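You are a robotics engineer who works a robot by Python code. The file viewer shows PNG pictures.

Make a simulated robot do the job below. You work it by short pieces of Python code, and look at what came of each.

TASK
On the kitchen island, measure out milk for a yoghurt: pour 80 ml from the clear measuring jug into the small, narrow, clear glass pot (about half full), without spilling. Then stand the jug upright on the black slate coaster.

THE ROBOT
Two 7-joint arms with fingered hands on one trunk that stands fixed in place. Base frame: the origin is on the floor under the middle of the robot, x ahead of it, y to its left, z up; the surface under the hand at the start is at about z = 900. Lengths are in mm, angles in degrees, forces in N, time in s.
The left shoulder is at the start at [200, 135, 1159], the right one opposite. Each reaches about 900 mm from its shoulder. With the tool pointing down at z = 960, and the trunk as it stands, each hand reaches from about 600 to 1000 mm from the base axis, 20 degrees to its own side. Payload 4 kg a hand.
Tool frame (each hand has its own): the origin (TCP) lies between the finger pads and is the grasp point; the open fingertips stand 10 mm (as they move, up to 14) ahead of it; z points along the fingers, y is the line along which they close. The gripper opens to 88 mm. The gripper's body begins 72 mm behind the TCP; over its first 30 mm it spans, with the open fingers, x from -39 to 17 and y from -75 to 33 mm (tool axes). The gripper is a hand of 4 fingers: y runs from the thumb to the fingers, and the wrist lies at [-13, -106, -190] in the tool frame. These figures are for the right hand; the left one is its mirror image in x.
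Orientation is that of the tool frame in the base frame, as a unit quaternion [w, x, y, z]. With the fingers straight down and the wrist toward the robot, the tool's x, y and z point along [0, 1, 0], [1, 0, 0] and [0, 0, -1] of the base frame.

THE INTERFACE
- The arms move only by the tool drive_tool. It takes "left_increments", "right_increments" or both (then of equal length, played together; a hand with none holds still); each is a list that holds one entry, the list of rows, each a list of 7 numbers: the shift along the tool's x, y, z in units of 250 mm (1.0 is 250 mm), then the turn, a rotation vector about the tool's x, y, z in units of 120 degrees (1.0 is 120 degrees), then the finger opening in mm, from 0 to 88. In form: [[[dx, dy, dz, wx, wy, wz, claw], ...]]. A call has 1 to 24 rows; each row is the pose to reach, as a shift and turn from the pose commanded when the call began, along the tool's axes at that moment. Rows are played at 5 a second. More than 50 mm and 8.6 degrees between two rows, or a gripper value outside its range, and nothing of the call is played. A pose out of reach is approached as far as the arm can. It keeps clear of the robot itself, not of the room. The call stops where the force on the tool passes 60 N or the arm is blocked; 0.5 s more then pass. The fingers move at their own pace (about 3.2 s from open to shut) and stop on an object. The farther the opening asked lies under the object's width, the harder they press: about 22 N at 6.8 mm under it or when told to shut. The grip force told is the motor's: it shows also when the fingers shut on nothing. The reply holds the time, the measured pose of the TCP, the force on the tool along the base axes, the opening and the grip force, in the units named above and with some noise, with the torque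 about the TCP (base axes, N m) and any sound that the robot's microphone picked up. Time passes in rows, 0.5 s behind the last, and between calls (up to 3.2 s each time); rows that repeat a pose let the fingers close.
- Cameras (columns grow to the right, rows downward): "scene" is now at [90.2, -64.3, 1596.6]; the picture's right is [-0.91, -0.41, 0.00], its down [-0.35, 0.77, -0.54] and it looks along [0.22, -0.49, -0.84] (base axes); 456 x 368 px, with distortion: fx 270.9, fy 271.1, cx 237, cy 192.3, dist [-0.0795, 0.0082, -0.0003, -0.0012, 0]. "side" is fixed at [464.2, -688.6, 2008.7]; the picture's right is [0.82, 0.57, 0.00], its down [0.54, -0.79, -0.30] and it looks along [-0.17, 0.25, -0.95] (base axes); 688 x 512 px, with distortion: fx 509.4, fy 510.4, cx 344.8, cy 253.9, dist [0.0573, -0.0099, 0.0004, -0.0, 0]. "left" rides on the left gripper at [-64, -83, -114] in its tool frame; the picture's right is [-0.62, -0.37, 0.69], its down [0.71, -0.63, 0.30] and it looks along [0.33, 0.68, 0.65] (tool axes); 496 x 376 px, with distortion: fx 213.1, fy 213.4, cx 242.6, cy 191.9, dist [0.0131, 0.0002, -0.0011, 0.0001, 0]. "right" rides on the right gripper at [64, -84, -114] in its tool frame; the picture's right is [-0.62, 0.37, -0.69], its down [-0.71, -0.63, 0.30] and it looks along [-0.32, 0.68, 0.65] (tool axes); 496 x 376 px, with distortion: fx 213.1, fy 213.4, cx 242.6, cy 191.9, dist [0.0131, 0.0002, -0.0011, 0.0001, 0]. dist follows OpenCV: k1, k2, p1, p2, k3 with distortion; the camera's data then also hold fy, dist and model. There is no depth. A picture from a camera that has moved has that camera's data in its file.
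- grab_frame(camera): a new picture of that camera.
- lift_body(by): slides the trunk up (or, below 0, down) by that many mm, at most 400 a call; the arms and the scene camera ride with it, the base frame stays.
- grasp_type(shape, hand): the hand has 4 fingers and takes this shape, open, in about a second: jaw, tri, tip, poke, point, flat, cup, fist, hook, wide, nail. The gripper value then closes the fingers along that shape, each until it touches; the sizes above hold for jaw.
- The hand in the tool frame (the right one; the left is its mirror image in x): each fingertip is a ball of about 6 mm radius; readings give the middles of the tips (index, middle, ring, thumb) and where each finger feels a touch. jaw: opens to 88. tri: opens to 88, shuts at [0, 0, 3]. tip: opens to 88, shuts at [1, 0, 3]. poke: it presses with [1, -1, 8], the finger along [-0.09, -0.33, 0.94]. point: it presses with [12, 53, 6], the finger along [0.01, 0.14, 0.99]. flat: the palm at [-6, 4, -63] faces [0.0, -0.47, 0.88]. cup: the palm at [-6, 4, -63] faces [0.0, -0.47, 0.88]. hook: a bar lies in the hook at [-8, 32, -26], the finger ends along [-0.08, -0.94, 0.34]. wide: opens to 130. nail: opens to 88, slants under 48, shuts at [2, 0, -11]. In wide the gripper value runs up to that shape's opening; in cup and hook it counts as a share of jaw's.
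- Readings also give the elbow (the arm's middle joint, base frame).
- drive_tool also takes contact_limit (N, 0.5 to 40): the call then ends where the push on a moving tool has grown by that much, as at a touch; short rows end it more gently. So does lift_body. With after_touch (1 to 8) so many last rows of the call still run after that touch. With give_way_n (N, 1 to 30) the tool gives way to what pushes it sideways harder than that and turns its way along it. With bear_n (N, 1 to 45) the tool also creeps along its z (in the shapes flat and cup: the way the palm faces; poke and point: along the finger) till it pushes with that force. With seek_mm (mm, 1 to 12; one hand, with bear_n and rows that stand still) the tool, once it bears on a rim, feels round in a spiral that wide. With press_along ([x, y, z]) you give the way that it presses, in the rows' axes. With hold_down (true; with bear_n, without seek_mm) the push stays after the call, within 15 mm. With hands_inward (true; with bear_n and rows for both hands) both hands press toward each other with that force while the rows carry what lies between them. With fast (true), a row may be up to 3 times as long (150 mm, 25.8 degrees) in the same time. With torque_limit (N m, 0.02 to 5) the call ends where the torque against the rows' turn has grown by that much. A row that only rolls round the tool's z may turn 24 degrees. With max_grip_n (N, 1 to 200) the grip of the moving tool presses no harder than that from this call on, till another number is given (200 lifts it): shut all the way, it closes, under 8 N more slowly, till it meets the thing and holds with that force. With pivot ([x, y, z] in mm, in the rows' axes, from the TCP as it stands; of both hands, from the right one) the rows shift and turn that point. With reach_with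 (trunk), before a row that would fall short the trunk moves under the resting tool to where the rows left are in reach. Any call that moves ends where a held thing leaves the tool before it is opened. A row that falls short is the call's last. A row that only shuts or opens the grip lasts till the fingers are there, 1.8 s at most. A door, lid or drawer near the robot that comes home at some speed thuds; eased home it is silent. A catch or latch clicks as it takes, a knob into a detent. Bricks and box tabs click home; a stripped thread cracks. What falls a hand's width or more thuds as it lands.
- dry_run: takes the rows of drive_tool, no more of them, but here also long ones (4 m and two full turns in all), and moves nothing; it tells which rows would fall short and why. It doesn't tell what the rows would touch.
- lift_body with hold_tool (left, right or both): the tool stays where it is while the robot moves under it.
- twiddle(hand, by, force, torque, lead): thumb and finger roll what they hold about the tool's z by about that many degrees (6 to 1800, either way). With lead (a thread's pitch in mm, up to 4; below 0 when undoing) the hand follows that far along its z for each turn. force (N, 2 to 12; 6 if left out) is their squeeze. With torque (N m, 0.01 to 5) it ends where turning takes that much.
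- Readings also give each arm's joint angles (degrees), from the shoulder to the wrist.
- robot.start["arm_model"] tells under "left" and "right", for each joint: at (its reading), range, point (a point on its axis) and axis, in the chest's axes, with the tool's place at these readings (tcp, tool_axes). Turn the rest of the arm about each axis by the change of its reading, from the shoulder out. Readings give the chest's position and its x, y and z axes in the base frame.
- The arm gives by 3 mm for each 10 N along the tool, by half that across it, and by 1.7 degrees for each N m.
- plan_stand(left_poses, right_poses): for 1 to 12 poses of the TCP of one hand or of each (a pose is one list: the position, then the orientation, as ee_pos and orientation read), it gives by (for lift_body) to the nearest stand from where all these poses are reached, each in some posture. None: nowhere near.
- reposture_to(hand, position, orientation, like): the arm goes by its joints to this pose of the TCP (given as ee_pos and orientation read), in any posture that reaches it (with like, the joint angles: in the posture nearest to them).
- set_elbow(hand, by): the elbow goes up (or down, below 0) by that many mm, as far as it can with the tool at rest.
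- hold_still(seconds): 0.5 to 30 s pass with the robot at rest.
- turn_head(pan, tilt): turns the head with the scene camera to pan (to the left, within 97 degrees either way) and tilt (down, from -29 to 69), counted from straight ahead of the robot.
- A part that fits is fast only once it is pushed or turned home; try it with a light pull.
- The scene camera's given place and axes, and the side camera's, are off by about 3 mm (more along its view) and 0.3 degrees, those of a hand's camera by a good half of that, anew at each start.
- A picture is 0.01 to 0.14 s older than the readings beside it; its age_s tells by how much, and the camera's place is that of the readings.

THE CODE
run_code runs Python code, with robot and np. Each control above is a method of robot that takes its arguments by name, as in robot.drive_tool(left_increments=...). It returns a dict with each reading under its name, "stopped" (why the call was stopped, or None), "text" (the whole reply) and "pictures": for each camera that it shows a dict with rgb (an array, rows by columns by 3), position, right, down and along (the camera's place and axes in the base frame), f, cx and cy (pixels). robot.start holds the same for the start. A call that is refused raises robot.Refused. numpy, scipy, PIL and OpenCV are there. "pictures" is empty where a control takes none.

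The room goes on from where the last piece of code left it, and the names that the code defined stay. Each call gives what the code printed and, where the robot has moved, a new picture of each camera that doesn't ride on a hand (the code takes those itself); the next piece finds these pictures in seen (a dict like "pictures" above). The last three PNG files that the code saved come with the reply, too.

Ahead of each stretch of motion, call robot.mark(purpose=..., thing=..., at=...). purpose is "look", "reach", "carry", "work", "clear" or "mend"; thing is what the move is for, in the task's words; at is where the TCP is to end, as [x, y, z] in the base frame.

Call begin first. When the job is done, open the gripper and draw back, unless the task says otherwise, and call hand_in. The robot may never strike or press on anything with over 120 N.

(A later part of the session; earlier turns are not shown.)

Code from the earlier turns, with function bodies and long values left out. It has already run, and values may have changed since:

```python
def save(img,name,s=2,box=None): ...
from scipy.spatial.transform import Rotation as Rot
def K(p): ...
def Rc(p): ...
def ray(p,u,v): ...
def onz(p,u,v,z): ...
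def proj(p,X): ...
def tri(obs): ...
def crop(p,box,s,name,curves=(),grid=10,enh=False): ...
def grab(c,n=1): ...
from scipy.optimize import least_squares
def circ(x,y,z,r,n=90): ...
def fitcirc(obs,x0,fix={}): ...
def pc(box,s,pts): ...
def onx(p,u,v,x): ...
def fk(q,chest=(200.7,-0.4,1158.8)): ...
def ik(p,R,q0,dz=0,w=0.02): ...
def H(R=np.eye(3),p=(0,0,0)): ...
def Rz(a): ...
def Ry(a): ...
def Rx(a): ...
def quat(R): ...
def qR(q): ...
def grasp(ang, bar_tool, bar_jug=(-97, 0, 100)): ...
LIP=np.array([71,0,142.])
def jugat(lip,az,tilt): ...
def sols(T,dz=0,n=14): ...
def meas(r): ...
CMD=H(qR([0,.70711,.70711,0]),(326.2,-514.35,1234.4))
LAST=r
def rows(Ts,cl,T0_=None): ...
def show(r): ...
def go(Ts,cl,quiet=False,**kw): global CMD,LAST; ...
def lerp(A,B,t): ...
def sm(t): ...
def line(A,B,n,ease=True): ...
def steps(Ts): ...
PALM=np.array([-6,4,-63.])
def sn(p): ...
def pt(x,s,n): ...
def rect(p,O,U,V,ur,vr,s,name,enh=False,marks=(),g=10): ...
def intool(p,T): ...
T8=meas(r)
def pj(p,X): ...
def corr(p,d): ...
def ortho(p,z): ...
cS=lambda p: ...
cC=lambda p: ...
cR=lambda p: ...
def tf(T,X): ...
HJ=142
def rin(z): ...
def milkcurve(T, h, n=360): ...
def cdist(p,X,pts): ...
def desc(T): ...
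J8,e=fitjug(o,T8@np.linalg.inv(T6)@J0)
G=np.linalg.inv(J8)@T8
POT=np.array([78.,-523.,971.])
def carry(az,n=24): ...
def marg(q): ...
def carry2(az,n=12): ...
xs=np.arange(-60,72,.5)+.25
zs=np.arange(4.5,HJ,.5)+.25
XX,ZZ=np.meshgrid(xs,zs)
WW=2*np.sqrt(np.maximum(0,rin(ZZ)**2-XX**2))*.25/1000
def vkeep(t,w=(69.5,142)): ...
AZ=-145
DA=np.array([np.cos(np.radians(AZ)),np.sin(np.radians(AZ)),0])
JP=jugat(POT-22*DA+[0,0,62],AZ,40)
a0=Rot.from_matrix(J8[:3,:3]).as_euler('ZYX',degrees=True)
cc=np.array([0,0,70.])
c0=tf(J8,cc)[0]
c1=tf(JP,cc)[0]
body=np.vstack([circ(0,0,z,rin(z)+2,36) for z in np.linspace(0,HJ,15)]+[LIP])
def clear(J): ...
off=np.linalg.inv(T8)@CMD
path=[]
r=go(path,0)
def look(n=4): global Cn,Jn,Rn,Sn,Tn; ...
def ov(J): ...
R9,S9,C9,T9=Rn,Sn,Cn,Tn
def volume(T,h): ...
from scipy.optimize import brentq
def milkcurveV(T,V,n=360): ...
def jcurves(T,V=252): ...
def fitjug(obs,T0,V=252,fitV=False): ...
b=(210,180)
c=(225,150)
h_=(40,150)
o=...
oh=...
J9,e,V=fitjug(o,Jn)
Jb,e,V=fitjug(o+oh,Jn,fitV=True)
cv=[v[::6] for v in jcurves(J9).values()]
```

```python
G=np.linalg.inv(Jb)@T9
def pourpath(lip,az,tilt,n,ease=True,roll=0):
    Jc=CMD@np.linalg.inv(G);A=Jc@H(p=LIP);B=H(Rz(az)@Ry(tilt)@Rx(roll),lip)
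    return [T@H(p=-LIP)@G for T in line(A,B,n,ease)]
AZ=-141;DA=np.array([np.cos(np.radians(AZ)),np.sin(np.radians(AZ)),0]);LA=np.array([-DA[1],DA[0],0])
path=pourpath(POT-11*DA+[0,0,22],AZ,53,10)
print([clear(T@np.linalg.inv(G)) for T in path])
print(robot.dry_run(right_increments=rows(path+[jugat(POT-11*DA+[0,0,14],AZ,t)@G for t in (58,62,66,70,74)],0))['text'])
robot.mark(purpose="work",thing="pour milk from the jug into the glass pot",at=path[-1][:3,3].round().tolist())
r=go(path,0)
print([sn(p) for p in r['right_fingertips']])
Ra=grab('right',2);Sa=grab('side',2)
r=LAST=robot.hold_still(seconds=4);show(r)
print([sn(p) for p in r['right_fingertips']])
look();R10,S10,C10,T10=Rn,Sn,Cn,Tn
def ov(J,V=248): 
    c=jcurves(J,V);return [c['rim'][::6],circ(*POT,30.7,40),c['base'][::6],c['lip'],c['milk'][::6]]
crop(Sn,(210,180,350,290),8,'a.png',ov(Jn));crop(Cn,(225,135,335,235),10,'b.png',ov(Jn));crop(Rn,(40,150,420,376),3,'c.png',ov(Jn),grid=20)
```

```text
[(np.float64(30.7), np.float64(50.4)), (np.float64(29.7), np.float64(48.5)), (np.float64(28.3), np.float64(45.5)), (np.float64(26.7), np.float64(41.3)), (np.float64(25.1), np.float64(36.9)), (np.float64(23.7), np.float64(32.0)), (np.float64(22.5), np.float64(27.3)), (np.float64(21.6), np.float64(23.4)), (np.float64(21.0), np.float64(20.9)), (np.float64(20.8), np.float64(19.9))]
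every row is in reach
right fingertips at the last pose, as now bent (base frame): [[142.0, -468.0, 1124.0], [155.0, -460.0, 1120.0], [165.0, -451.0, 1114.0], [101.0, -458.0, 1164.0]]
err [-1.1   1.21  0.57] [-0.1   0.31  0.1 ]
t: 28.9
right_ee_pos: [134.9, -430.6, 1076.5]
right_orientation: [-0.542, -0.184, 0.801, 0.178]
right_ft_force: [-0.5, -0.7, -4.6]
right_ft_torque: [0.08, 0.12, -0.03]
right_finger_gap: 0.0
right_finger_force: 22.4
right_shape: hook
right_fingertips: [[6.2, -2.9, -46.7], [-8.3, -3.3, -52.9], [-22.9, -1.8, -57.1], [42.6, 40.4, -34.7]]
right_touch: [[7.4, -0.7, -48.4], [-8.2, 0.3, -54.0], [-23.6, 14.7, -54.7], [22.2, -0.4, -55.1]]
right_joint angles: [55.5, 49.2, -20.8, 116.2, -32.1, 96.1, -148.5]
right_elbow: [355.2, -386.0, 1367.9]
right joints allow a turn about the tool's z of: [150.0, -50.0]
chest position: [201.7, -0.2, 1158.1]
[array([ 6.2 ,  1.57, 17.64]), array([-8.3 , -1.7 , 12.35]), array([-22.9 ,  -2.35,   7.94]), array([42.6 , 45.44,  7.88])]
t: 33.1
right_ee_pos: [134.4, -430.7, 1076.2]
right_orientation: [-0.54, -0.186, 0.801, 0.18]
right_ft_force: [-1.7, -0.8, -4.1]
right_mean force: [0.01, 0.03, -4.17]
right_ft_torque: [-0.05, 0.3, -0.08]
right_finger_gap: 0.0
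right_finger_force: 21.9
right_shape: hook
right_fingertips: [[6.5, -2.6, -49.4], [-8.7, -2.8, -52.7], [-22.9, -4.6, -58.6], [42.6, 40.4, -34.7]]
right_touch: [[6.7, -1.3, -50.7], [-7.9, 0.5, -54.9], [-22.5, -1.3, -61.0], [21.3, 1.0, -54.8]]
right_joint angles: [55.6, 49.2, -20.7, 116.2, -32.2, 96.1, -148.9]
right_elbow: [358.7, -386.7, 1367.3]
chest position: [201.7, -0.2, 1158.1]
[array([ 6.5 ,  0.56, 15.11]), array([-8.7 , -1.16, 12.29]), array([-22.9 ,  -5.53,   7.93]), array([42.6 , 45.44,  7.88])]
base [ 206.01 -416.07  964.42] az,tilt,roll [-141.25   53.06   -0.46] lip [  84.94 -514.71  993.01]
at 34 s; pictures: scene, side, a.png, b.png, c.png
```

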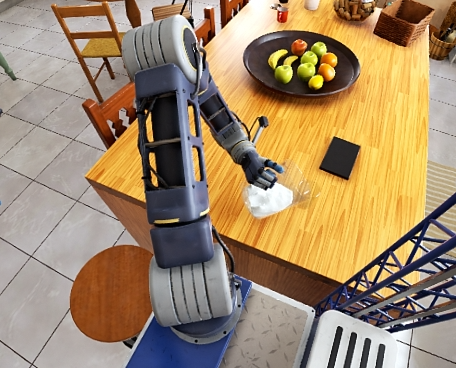

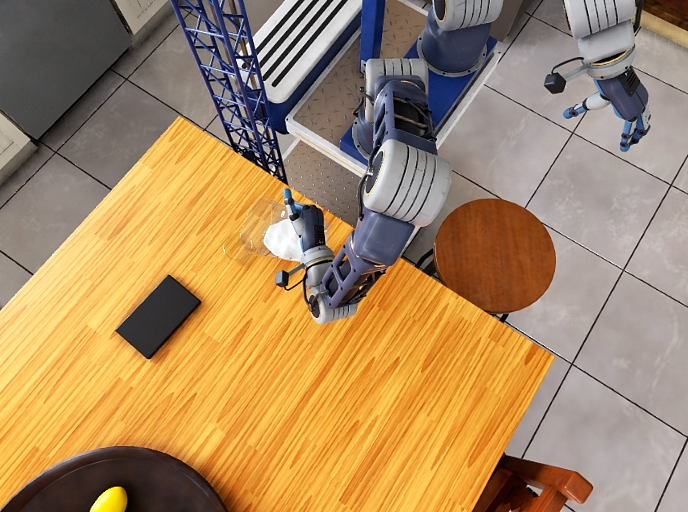

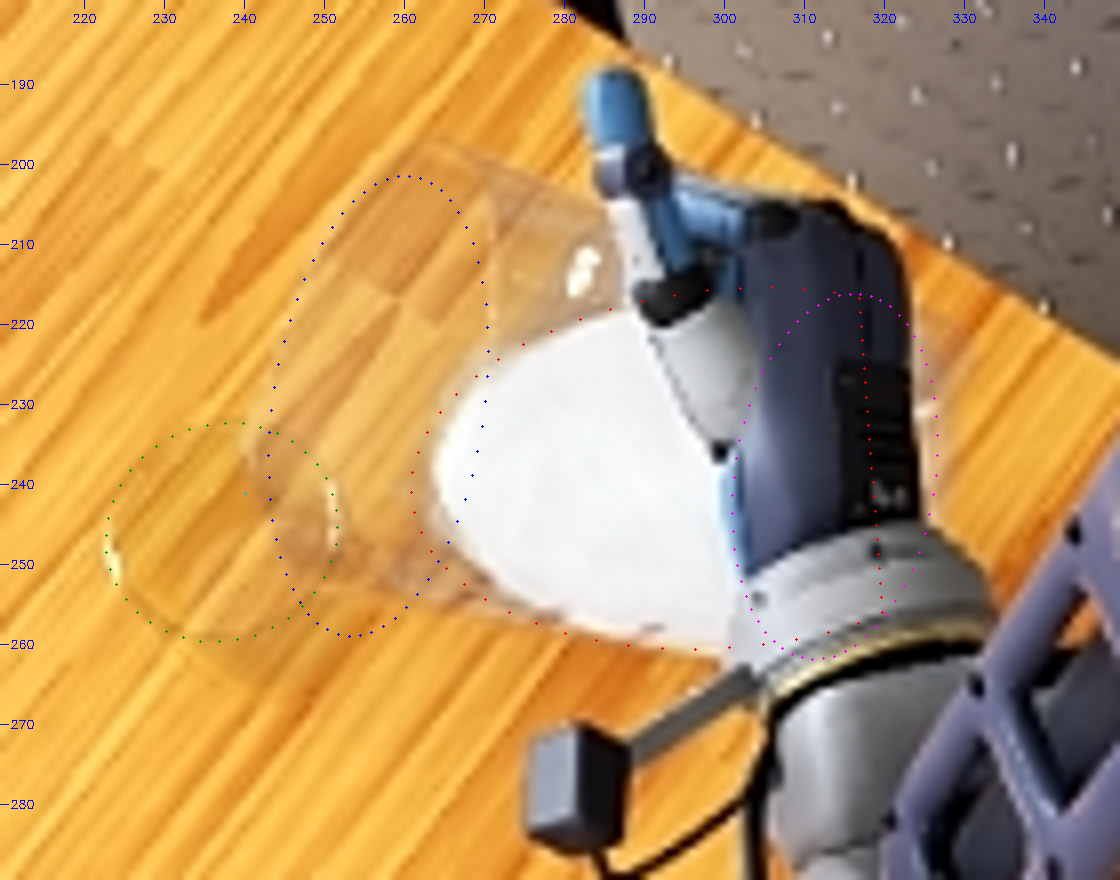

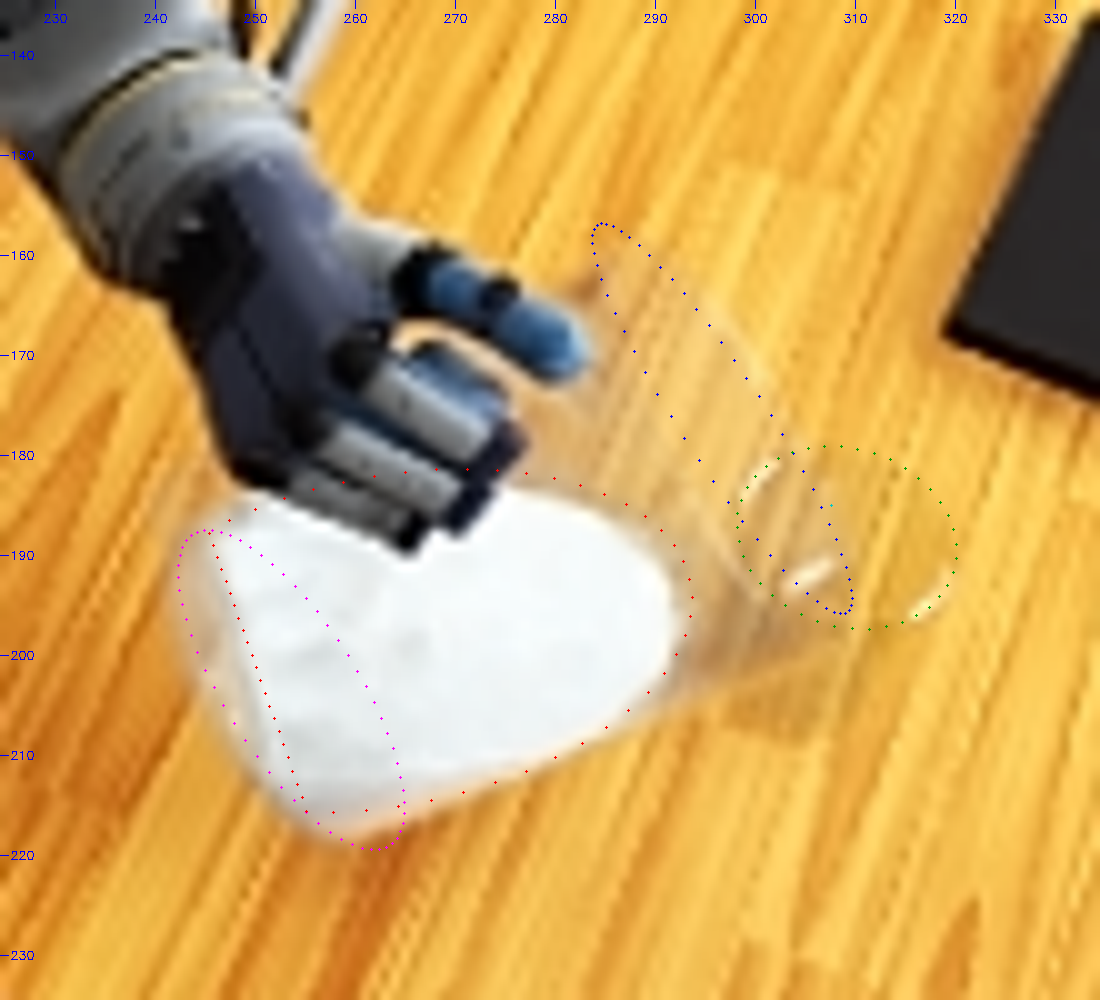

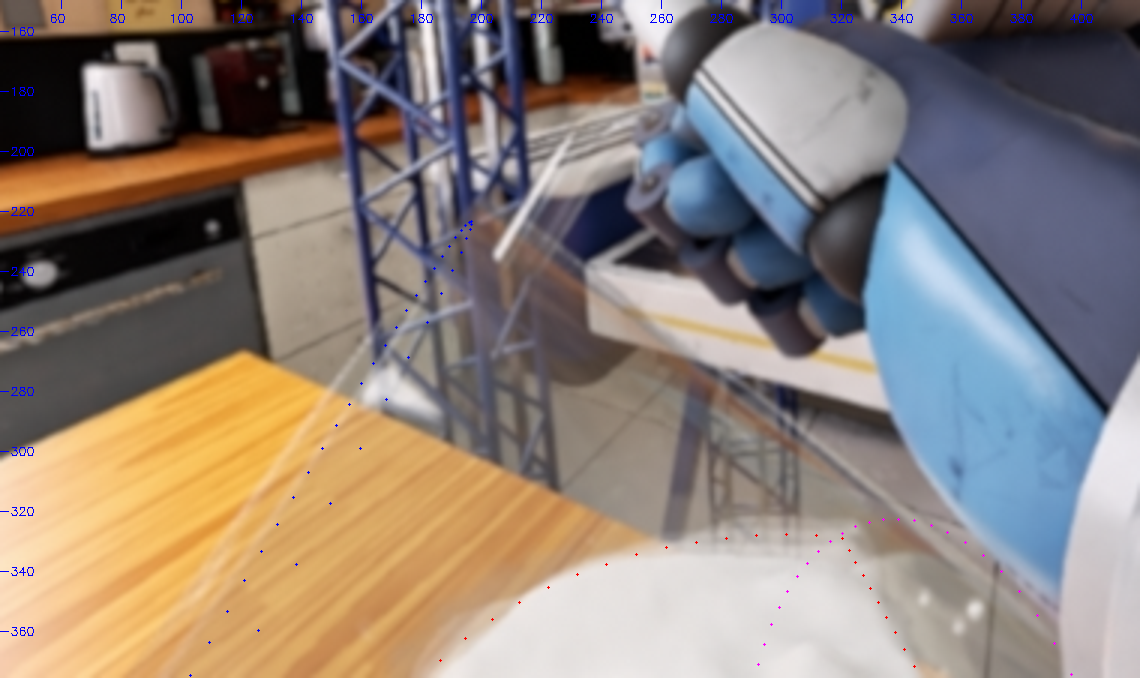

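```python
seq=[]
for i in range(12):
    g=robot.grab_frame(camera='right');seq.append(g['pictures']['right']);print(g['taken'],g['pictures']['right']['position'],end=' | ')
save(np.vstack([np.hstack([seq[j*3+i]['rgb'][200:376,80:420] for i in range(3)]) for j in range(4)]),'a.png',1.3)
save(np.hstack([Ra['rgb'][150:376,80:420],seq[-1]['rgb'][150:376,80:420]]),'b.png',2)
s_=grab('side',1)
save(np.hstack([Sa['rgb'][185:285,215:335],s_['rgb'][185:285,215:335]]),'c.png',6)
```

```text
[ 229.4 -542.5 1128.5] |  [ 229.4 -542.5 1128.6] |  [ 229.4 -542.5 1128.6] |  [ 229.4 -542.5 1128.6] |  [ 229.4 -542.6 1128.6] |  [ 229.4 -542.5 1128.5] |  [ 229.4 -542.6 1128.6] |  [ 229.3 -542.5 1128.6] |  [ 229.4 -542.5 1128.6] |  [ 229.4 -542.6 1128.6] |  [ 229.4 -542.5 1128.5] |  [ 229.4 -542.6 1128.6] |
at 38 s; pictures: a.png, b.png, c.png
```

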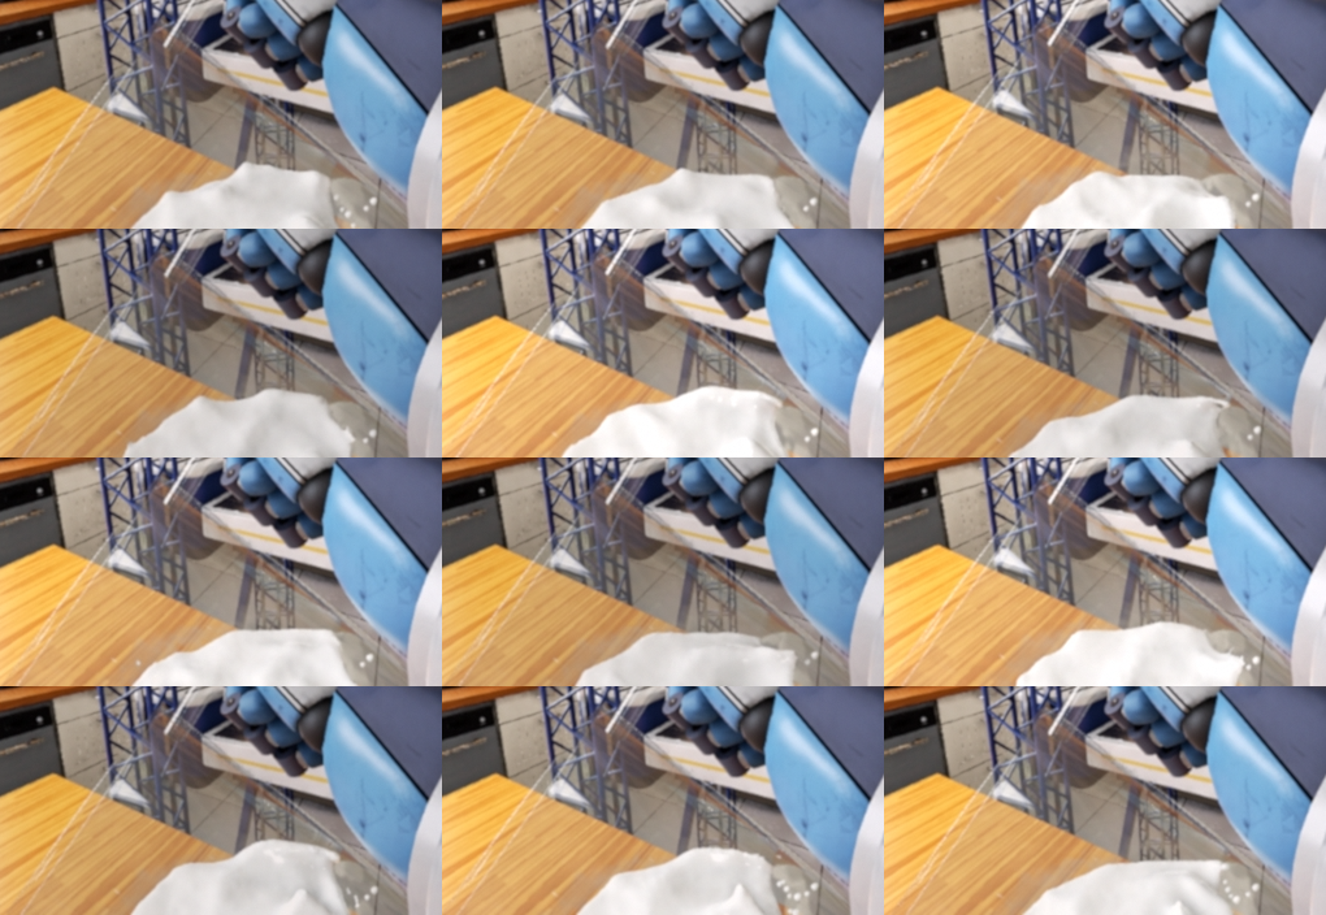

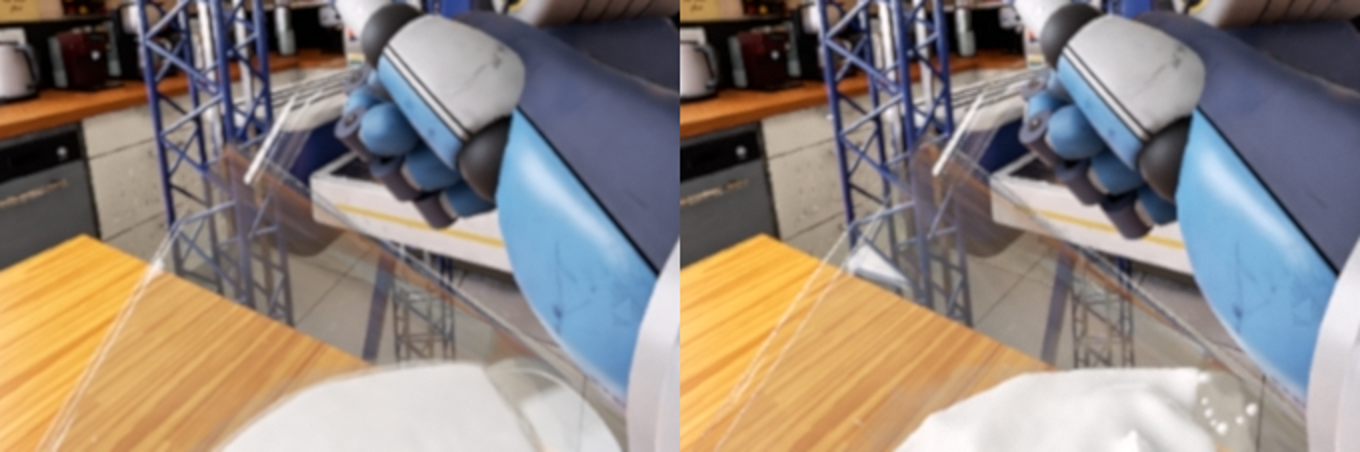

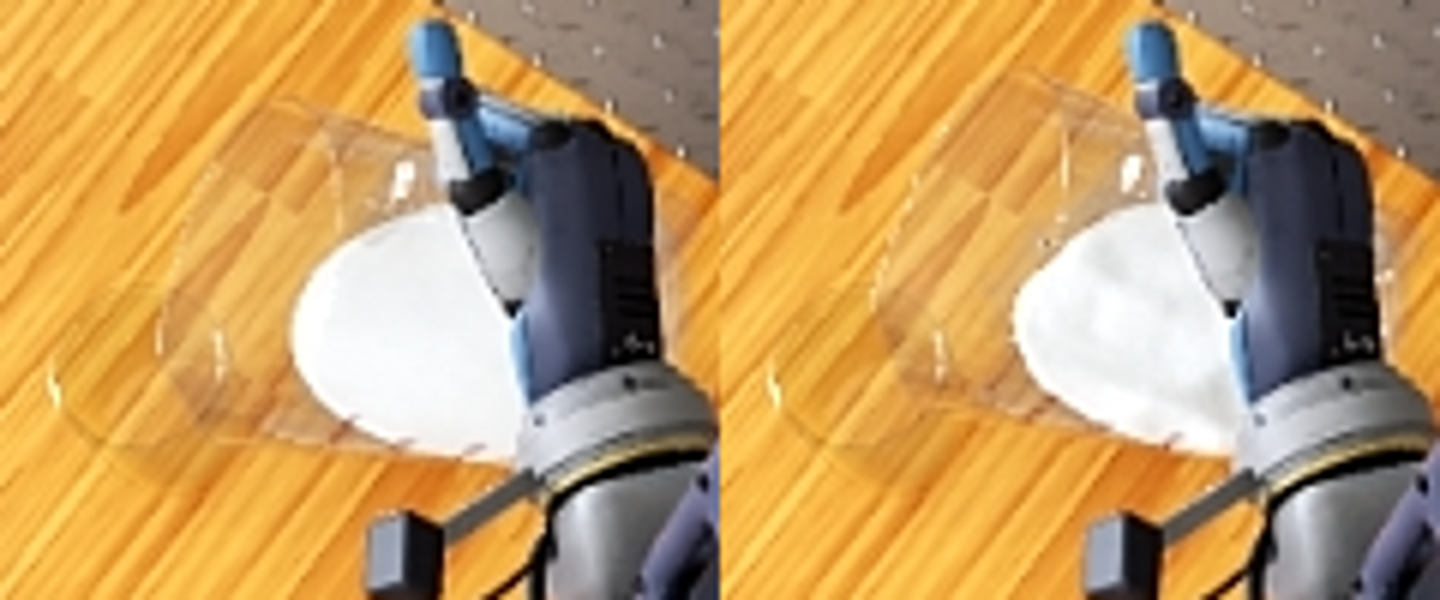

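```python
r0=robot.grab_frame(camera='right')['pictures']['right']
path=pourpath(POT-20*DA+[0,0,66],AZ,37,7)
robot.mark(purpose="mend",thing="clear measuring jug",at=path[-1][:3,3].round().tolist())
r=go(path+[path[-1]]*3,0)
print([sn(p) for p in r['right_fingertips']])
seq=[r0]+[robot.grab_frame(camera='right')['pictures']['right'] for i in range(11)]
save(np.vstack([np.hstack([seq[j*3+i]['rgb'][170:376,80:420] for i in range(3)]) for j in range(4)]),'a.png',1.3)
look(1);crop(Sn,(200,170,350,290),8,'b.png',ov(Jn))
```

```text
err [-2.21  1.59 -0.1 ] [ 0.16 -0.06 -0.27]
t: 43.2
right_ee_pos: [155.8, -412.4, 1091.4]
right_orientation: [-0.636, -0.115, 0.752, 0.129]
right_ft_force: [0.0, -0.2, -3.6]
right_mean force: [0.35, 0.2, -3.94]
right_ft_torque: [0.1, 0.04, 0.01]
right_finger_gap: 0.0
right_finger_force: 22.2
right_shape: hook
right_fingertips: [[6.1, -5.9, -51.0], [-9.3, -3.5, -54.9], [-23.4, -3.7, -60.5], [42.6, 40.4, -34.7]]
right_touch: [[6.7, -1.9, -53.3], [-8.0, -1.0, -57.0], [-22.9, -1.5, -62.2], [20.8, 0.4, -56.4]]
right_joint angles: [49.5, 50.7, -23.9, 117.8, -28.3, 98.3, -134.4]
right_elbow: [383.6, -374.4, 1358.2]
right joints allow a turn about the tool's z of: [130.0, -60.0]
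chest position: [201.7, -0.1, 1158.1]
[array([ 6.1 , -3.1 , 15.25]), array([-9.3 , -2.82, 10.68]), array([-23.4 ,  -5.62,   5.83]), array([42.6 , 45.44,  7.88])]
base [ 201.92 -419.23  966.25] az,tilt,roll [-141.34   37.15   -0.11] lip [  90.94 -508.36 1036.55]
at 44 s; pictures: scene, side, a.png, b.png
```

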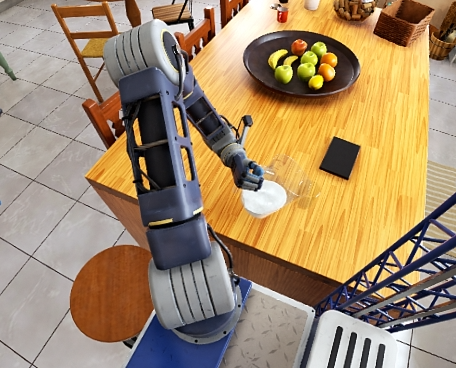

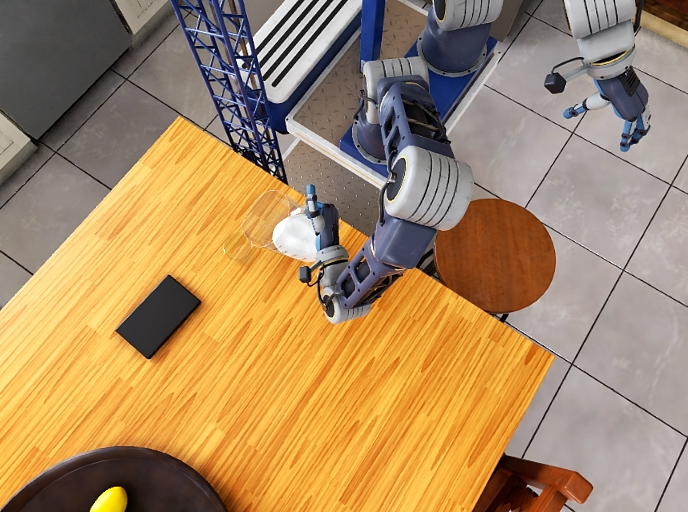

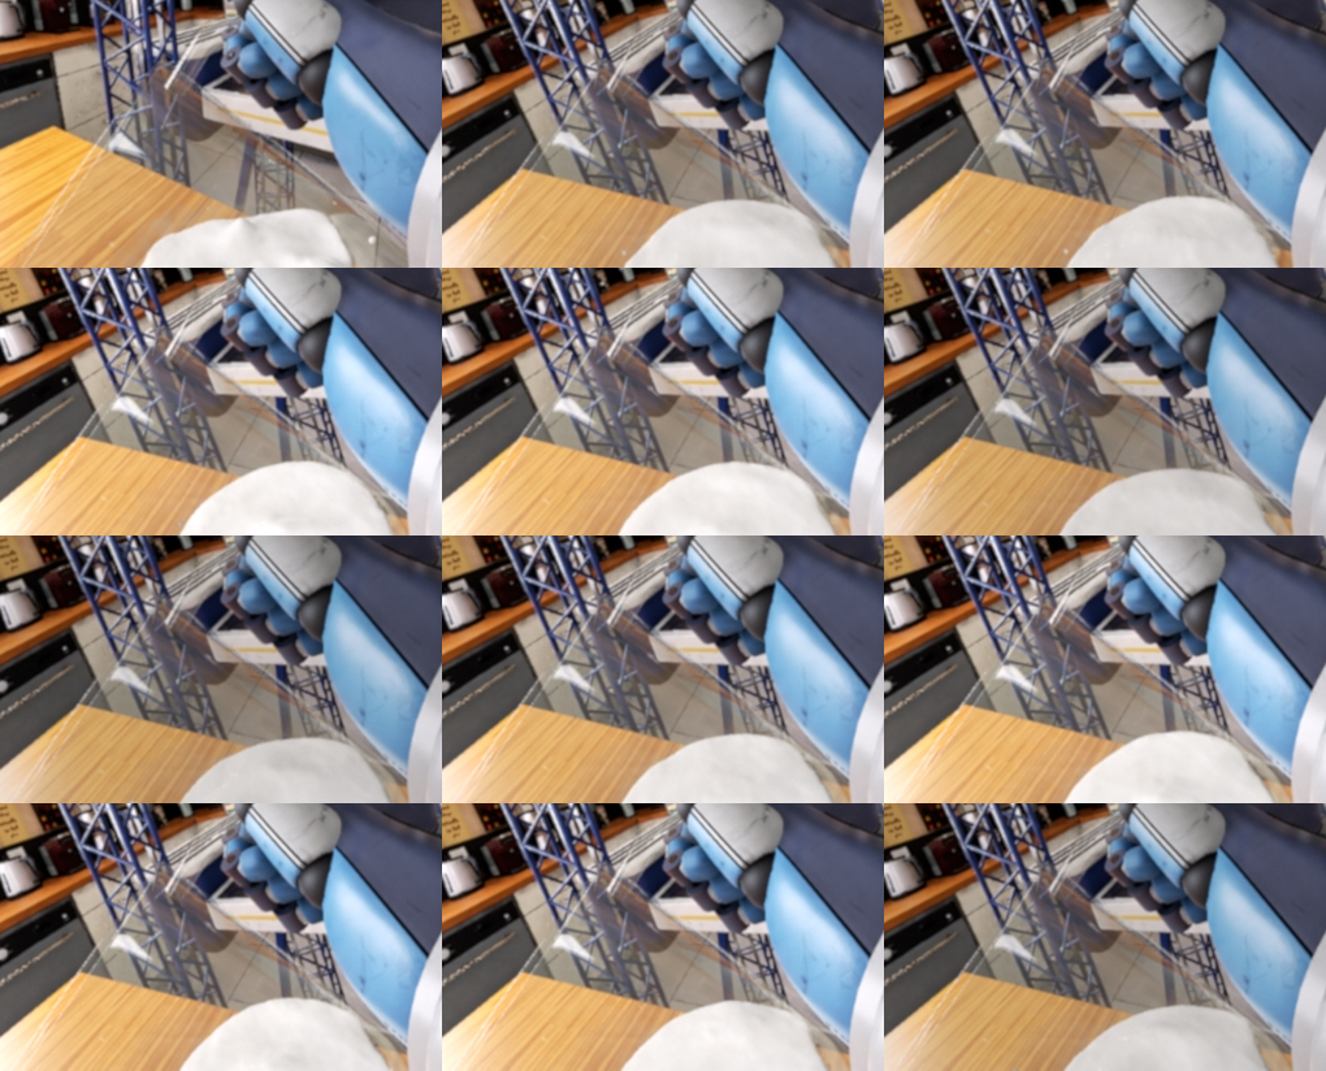

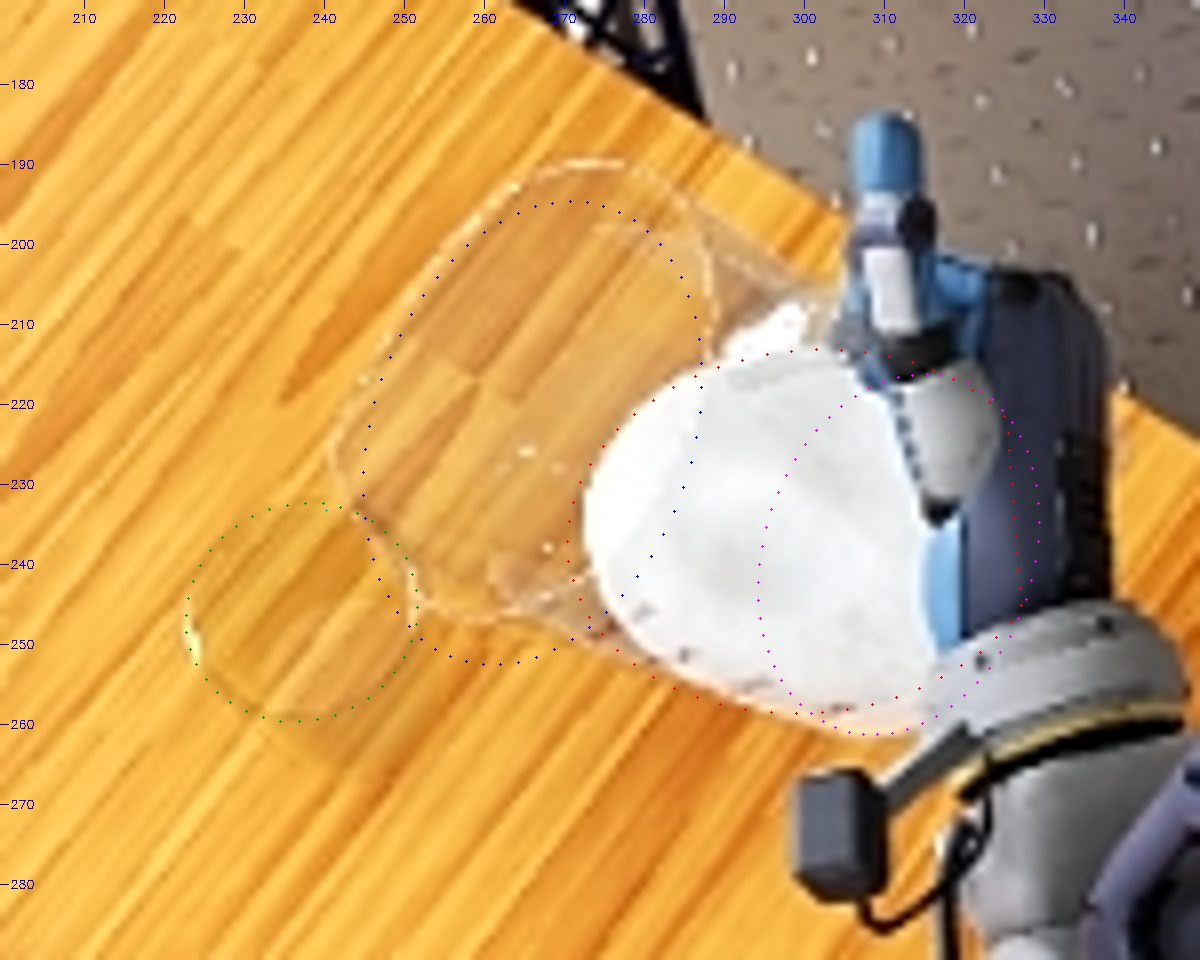

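```python
look(3);R11,S11,C11,T11=Rn,Sn,Cn,Tn
crop(Sn,(210,170,350,280),8,'a.png');crop(Cn,(225,135,335,235),10,'b.png');crop(Rn,(40,150,420,376),3,'c.png',grid=20)
```

```text
base [ 201.92 -419.23  966.25] az,tilt,roll [-141.34   37.15   -0.11] lip [  90.94 -508.36 1036.55]
at 46 s; pictures: a.png, b.png, c.png
```

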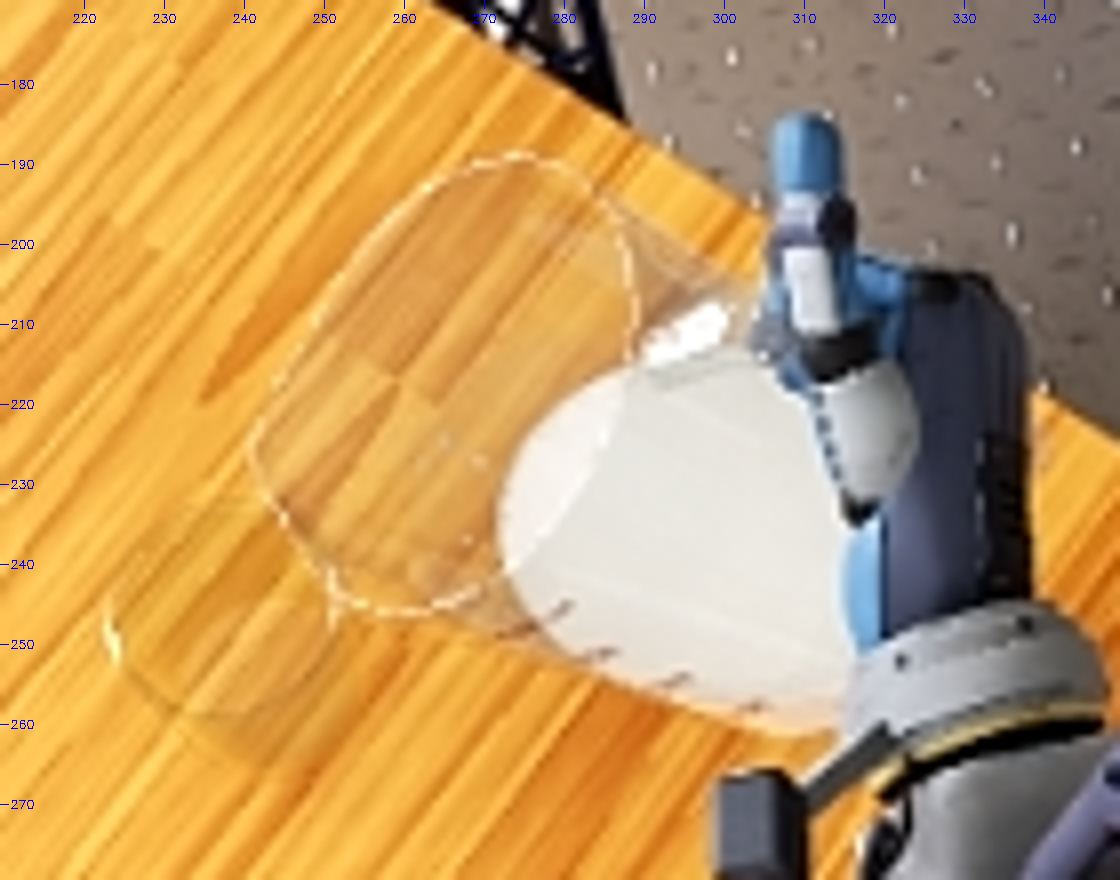

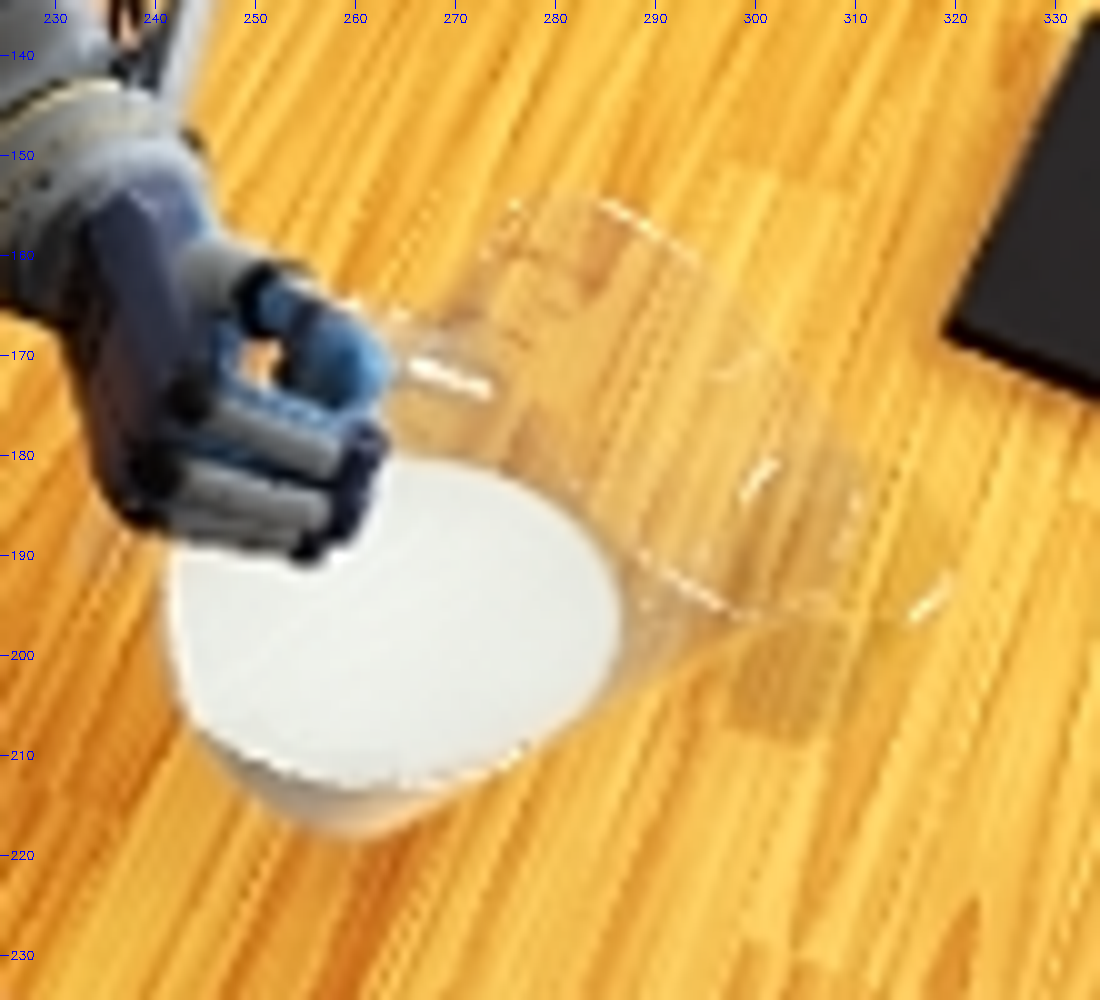

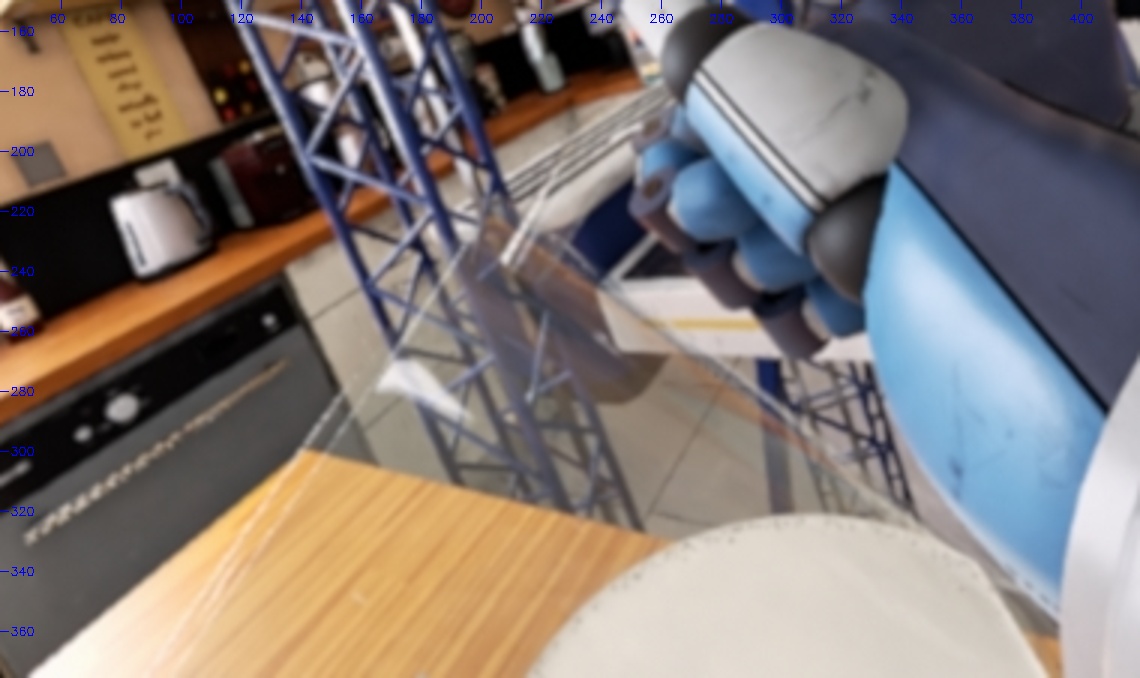

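```python
b=(210,170);c=(225,135)
o=[(S11,'rim',pc(b,8,[(515,155),(430,188),(360,255),(580,175),(620,230),(637,320),(615,440),(560,520),(465,598),(410,612),(360,605)]),1),
   (S11,'lip',pc(b,8,[(251,450)]),1),
   (S11,'milk',pc(b,8,[(498,520),(520,445),(580,388),(660,358),(520,600),(580,657),(700,692)]),1),
   (C11,'milk',pc(c,10,[(420,456),(500,472),(580,530),(620,615),(595,700),(520,755),(370,790),(270,765)]),1),
   (C11,'base',pc(c,10,[(260,790),(350,836)]),1),
   (C11,'rim',pc(c,10,[(610,205),(650,228),(670,572),(715,602),(512,207)]),.7)]
oh=[(R11,'rim',pc(h_,3,[(150,660),(245,530),(335,400),(430,295),(260,535)]),.3),(R11,'milk',pc(h_,3,[(530,672),(600,590),(700,530),(810,513),(910,526),(985,590),(1035,670)]),.3)]
J11,e,V=fitjug(o+oh,Jn,fitV=True);print(desc(J11),V,e)
G9=G.copy();G=np.linalg.inv(J11)@T11
for nm,g in (('G8',np.linalg.inv(J8)@T8),('G9',G9),('G11',G)):
    Gi=np.linalg.inv(g);print(nm,'bar',[sn(tf(Gi,[-96,0,z])[0]).round(1) for z in (60,80,100,120)],'spout dir',sn(PALM*[0,1,1]+Gi[:3,0]),'lip',sn(tf(Gi,LIP)[0]))
print('touch in jug',tf(G,[[6.7, -1.9, -53.3], [-8.0, -1.0, -57.0], [-22.9, -1.5, -62.2], [20.8, 0.4, -56.4]]))
print('tips in jug',tf(G,LAST['right_fingertips']))
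for s_ in [(265,224.5),(269,227),(268,237),(262.5,226.5)]:
    for ob in [(C11,289.3,195),(C11,282,183),(R11,159,349)]:
        X,e=tri([(S11,*s_),ob])
        if e[0]<3: Xj=tf(np.linalg.inv(J11),X)[0];print(s_,ob[1:],X,e,Xj,np.hypot(*Xj[:2]))
```

```text
base [ 200.11 -422.07  968.63] az,tilt,roll [-143.29   33.85    3.35] lip [  84.58 -497.88 1046.81] 227.60022688002627 [ 0.33 -0.39 -0.71  0.06 -0.64 -0.71 -0.02 -0.61  0.04  0.36  0.68  0.86 -0.   -0.    0.05 -0.36 -0.96 -0.   -0.44 -1.33  0.25  0.35 -0.39 -0.38
 -0.03 -0.31  0.47  0.33  0.51  0.45 -0.36 -0.53  0.56  1.12 -0.49  1.33  1.15  1.37  0.17 -0.36  0.17 -0.26 -0.44 -0.77 -0.24  0.25  0.56 -0.03
 -0.04  0.03  0.05 -0.03 -0.01 -0.02]
G8 bar [array([-28.7,   4.8,  -6.7]), array([-10.1,   6.3,   0.6]), array([8.4, 7.8, 7.9]), array([27. ,  9.4, 15.2])] spout dir [-0.34 -0.22  0.91] lip [ -9.8  -25.58 175.91]
G9 bar [array([-36.9,   0.7, -11.3]), array([-18. ,   2.2,  -4.9]), array([0.9, 3.8, 1.5]), array([19.8,  5.4,  7.9])] spout dir [-0.29 -0.27  0.92] lip [ -7.83 -37.59 168.5 ]
G11 bar [array([-38.2,   2. , -13.8]), array([-19.3,   5.4,  -8.1]), array([-0.4,  8.8, -2.5]), array([18.4, 12.3,  3.2])] spout dir [-0.24 -0.24  0.94] lip [ -0.81 -23.33 166.75]
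touch in jug [[-82.47   8.2  109.03]
 [-82.2    6.43  93.95]
 [-82.06   6.59  78.16]
 [-89.58  11.55 121.36]]
tips in jug [[ -78.07    9.7   109.15]
 [ -78.75    6.76   93.37]
 [ -79.28    7.11   78.21]
 [-105.18  -27.09  149.8 ]]
(265, 224.5) (159, 349) [ 125.53 -469.58 1050.62] [np.float64(0.9), np.float64(0.9)] [ 27.57   0.36 117.39] 27.57238216313803
(269, 227) (289.3, 195) [ 120.43 -457.65 1003.73] [np.float64(1.0), np.float64(1.0)] [ 51.16 -14.61  77.56] 53.20375954332118
(269, 227) (159, 349) [ 138.07 -472.46 1059.27] [np.float64(2.0), np.float64(2.0)] [ 15.83  10.3  119.36] 18.88798650058201
(268, 237) (289.3, 195) [ 122.75 -472.37  980.47] [np.float64(0.6), np.float64(0.6)] [69.88 -2.35 61.36] 69.92377469776817
(262.5, 226.5) (159, 349) [ 124.15 -472.42 1049.7 ] [np.float64(2.3), np.float64(2.3)] [ 30.41   1.86 118.1 ] 30.468446626155238
at 46 s; pictures: none, as the robot has not moved
```

```python
Ja,e,V=fitjug(o,Jn,fitV=True);print(desc(Ja),V,e)
Jc_,e,V=fitjug(o,Jn,V=246);print(desc(Jc_),V,e)
crop(Sn,(210,170,350,280),8,'a.png',ov(Jc_));crop(Cn,(225,135,335,235),10,'b.png',ov(Jc_))
a=np.hstack([S11['rgb'][170:290,200:350],C11['rgb'][130:250,200:350]]);a2=np.hstack([S9['rgb'][170:290,200:350],C9['rgb'][130:250,200:350]])
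save(np.vstack([a,a2])[...,2],'c.png',4.5)
```

```text
base [ 202.97 -420.35  968.87] az,tilt,roll [-144.26   35.65    3.12] lip [  84.55 -496.04 1042.72] 235.05990237070318 [ 0.56  0.1   0.04  0.29 -0.22 -0.11  0.56 -0.23  0.03  0.22  0.6  -0.08 -0.01  0.19  0.17 -0.27 -0.93  0.31 -0.1  -1.19  0.33  0.49 -0.25 -0.26
  0.12 -0.18  0.33 -0.16 -0.18  0.06  0.07 -0.05  0.21  0.63 -0.07 -0.04 -0.04  0.02  0.05 -0.02 -0.02 -0.02]
base [ 203.66 -419.96  968.68] az,tilt,roll [-144.45   35.92    3.08] lip [  84.77 -495.55 1041.86] 245.9990054872505 [ 0.65  0.31  0.31  0.26 -0.29 -0.19  0.48 -0.32 -0.06  0.17  0.64 -0.4  -0.03 -0.09 -0.16 -0.56 -1.17  0.16 -0.12 -1.1   0.12  0.25 -0.53 -0.5
  0.05 -0.13  0.46 -0.02 -0.4  -0.06  0.22  0.12  0.05  0.46 -0.01 -0.04 -0.04  0.01  0.05 -0.01 -0.02 -0.01]
at 46 s; pictures: a.png, b.png, c.png
```

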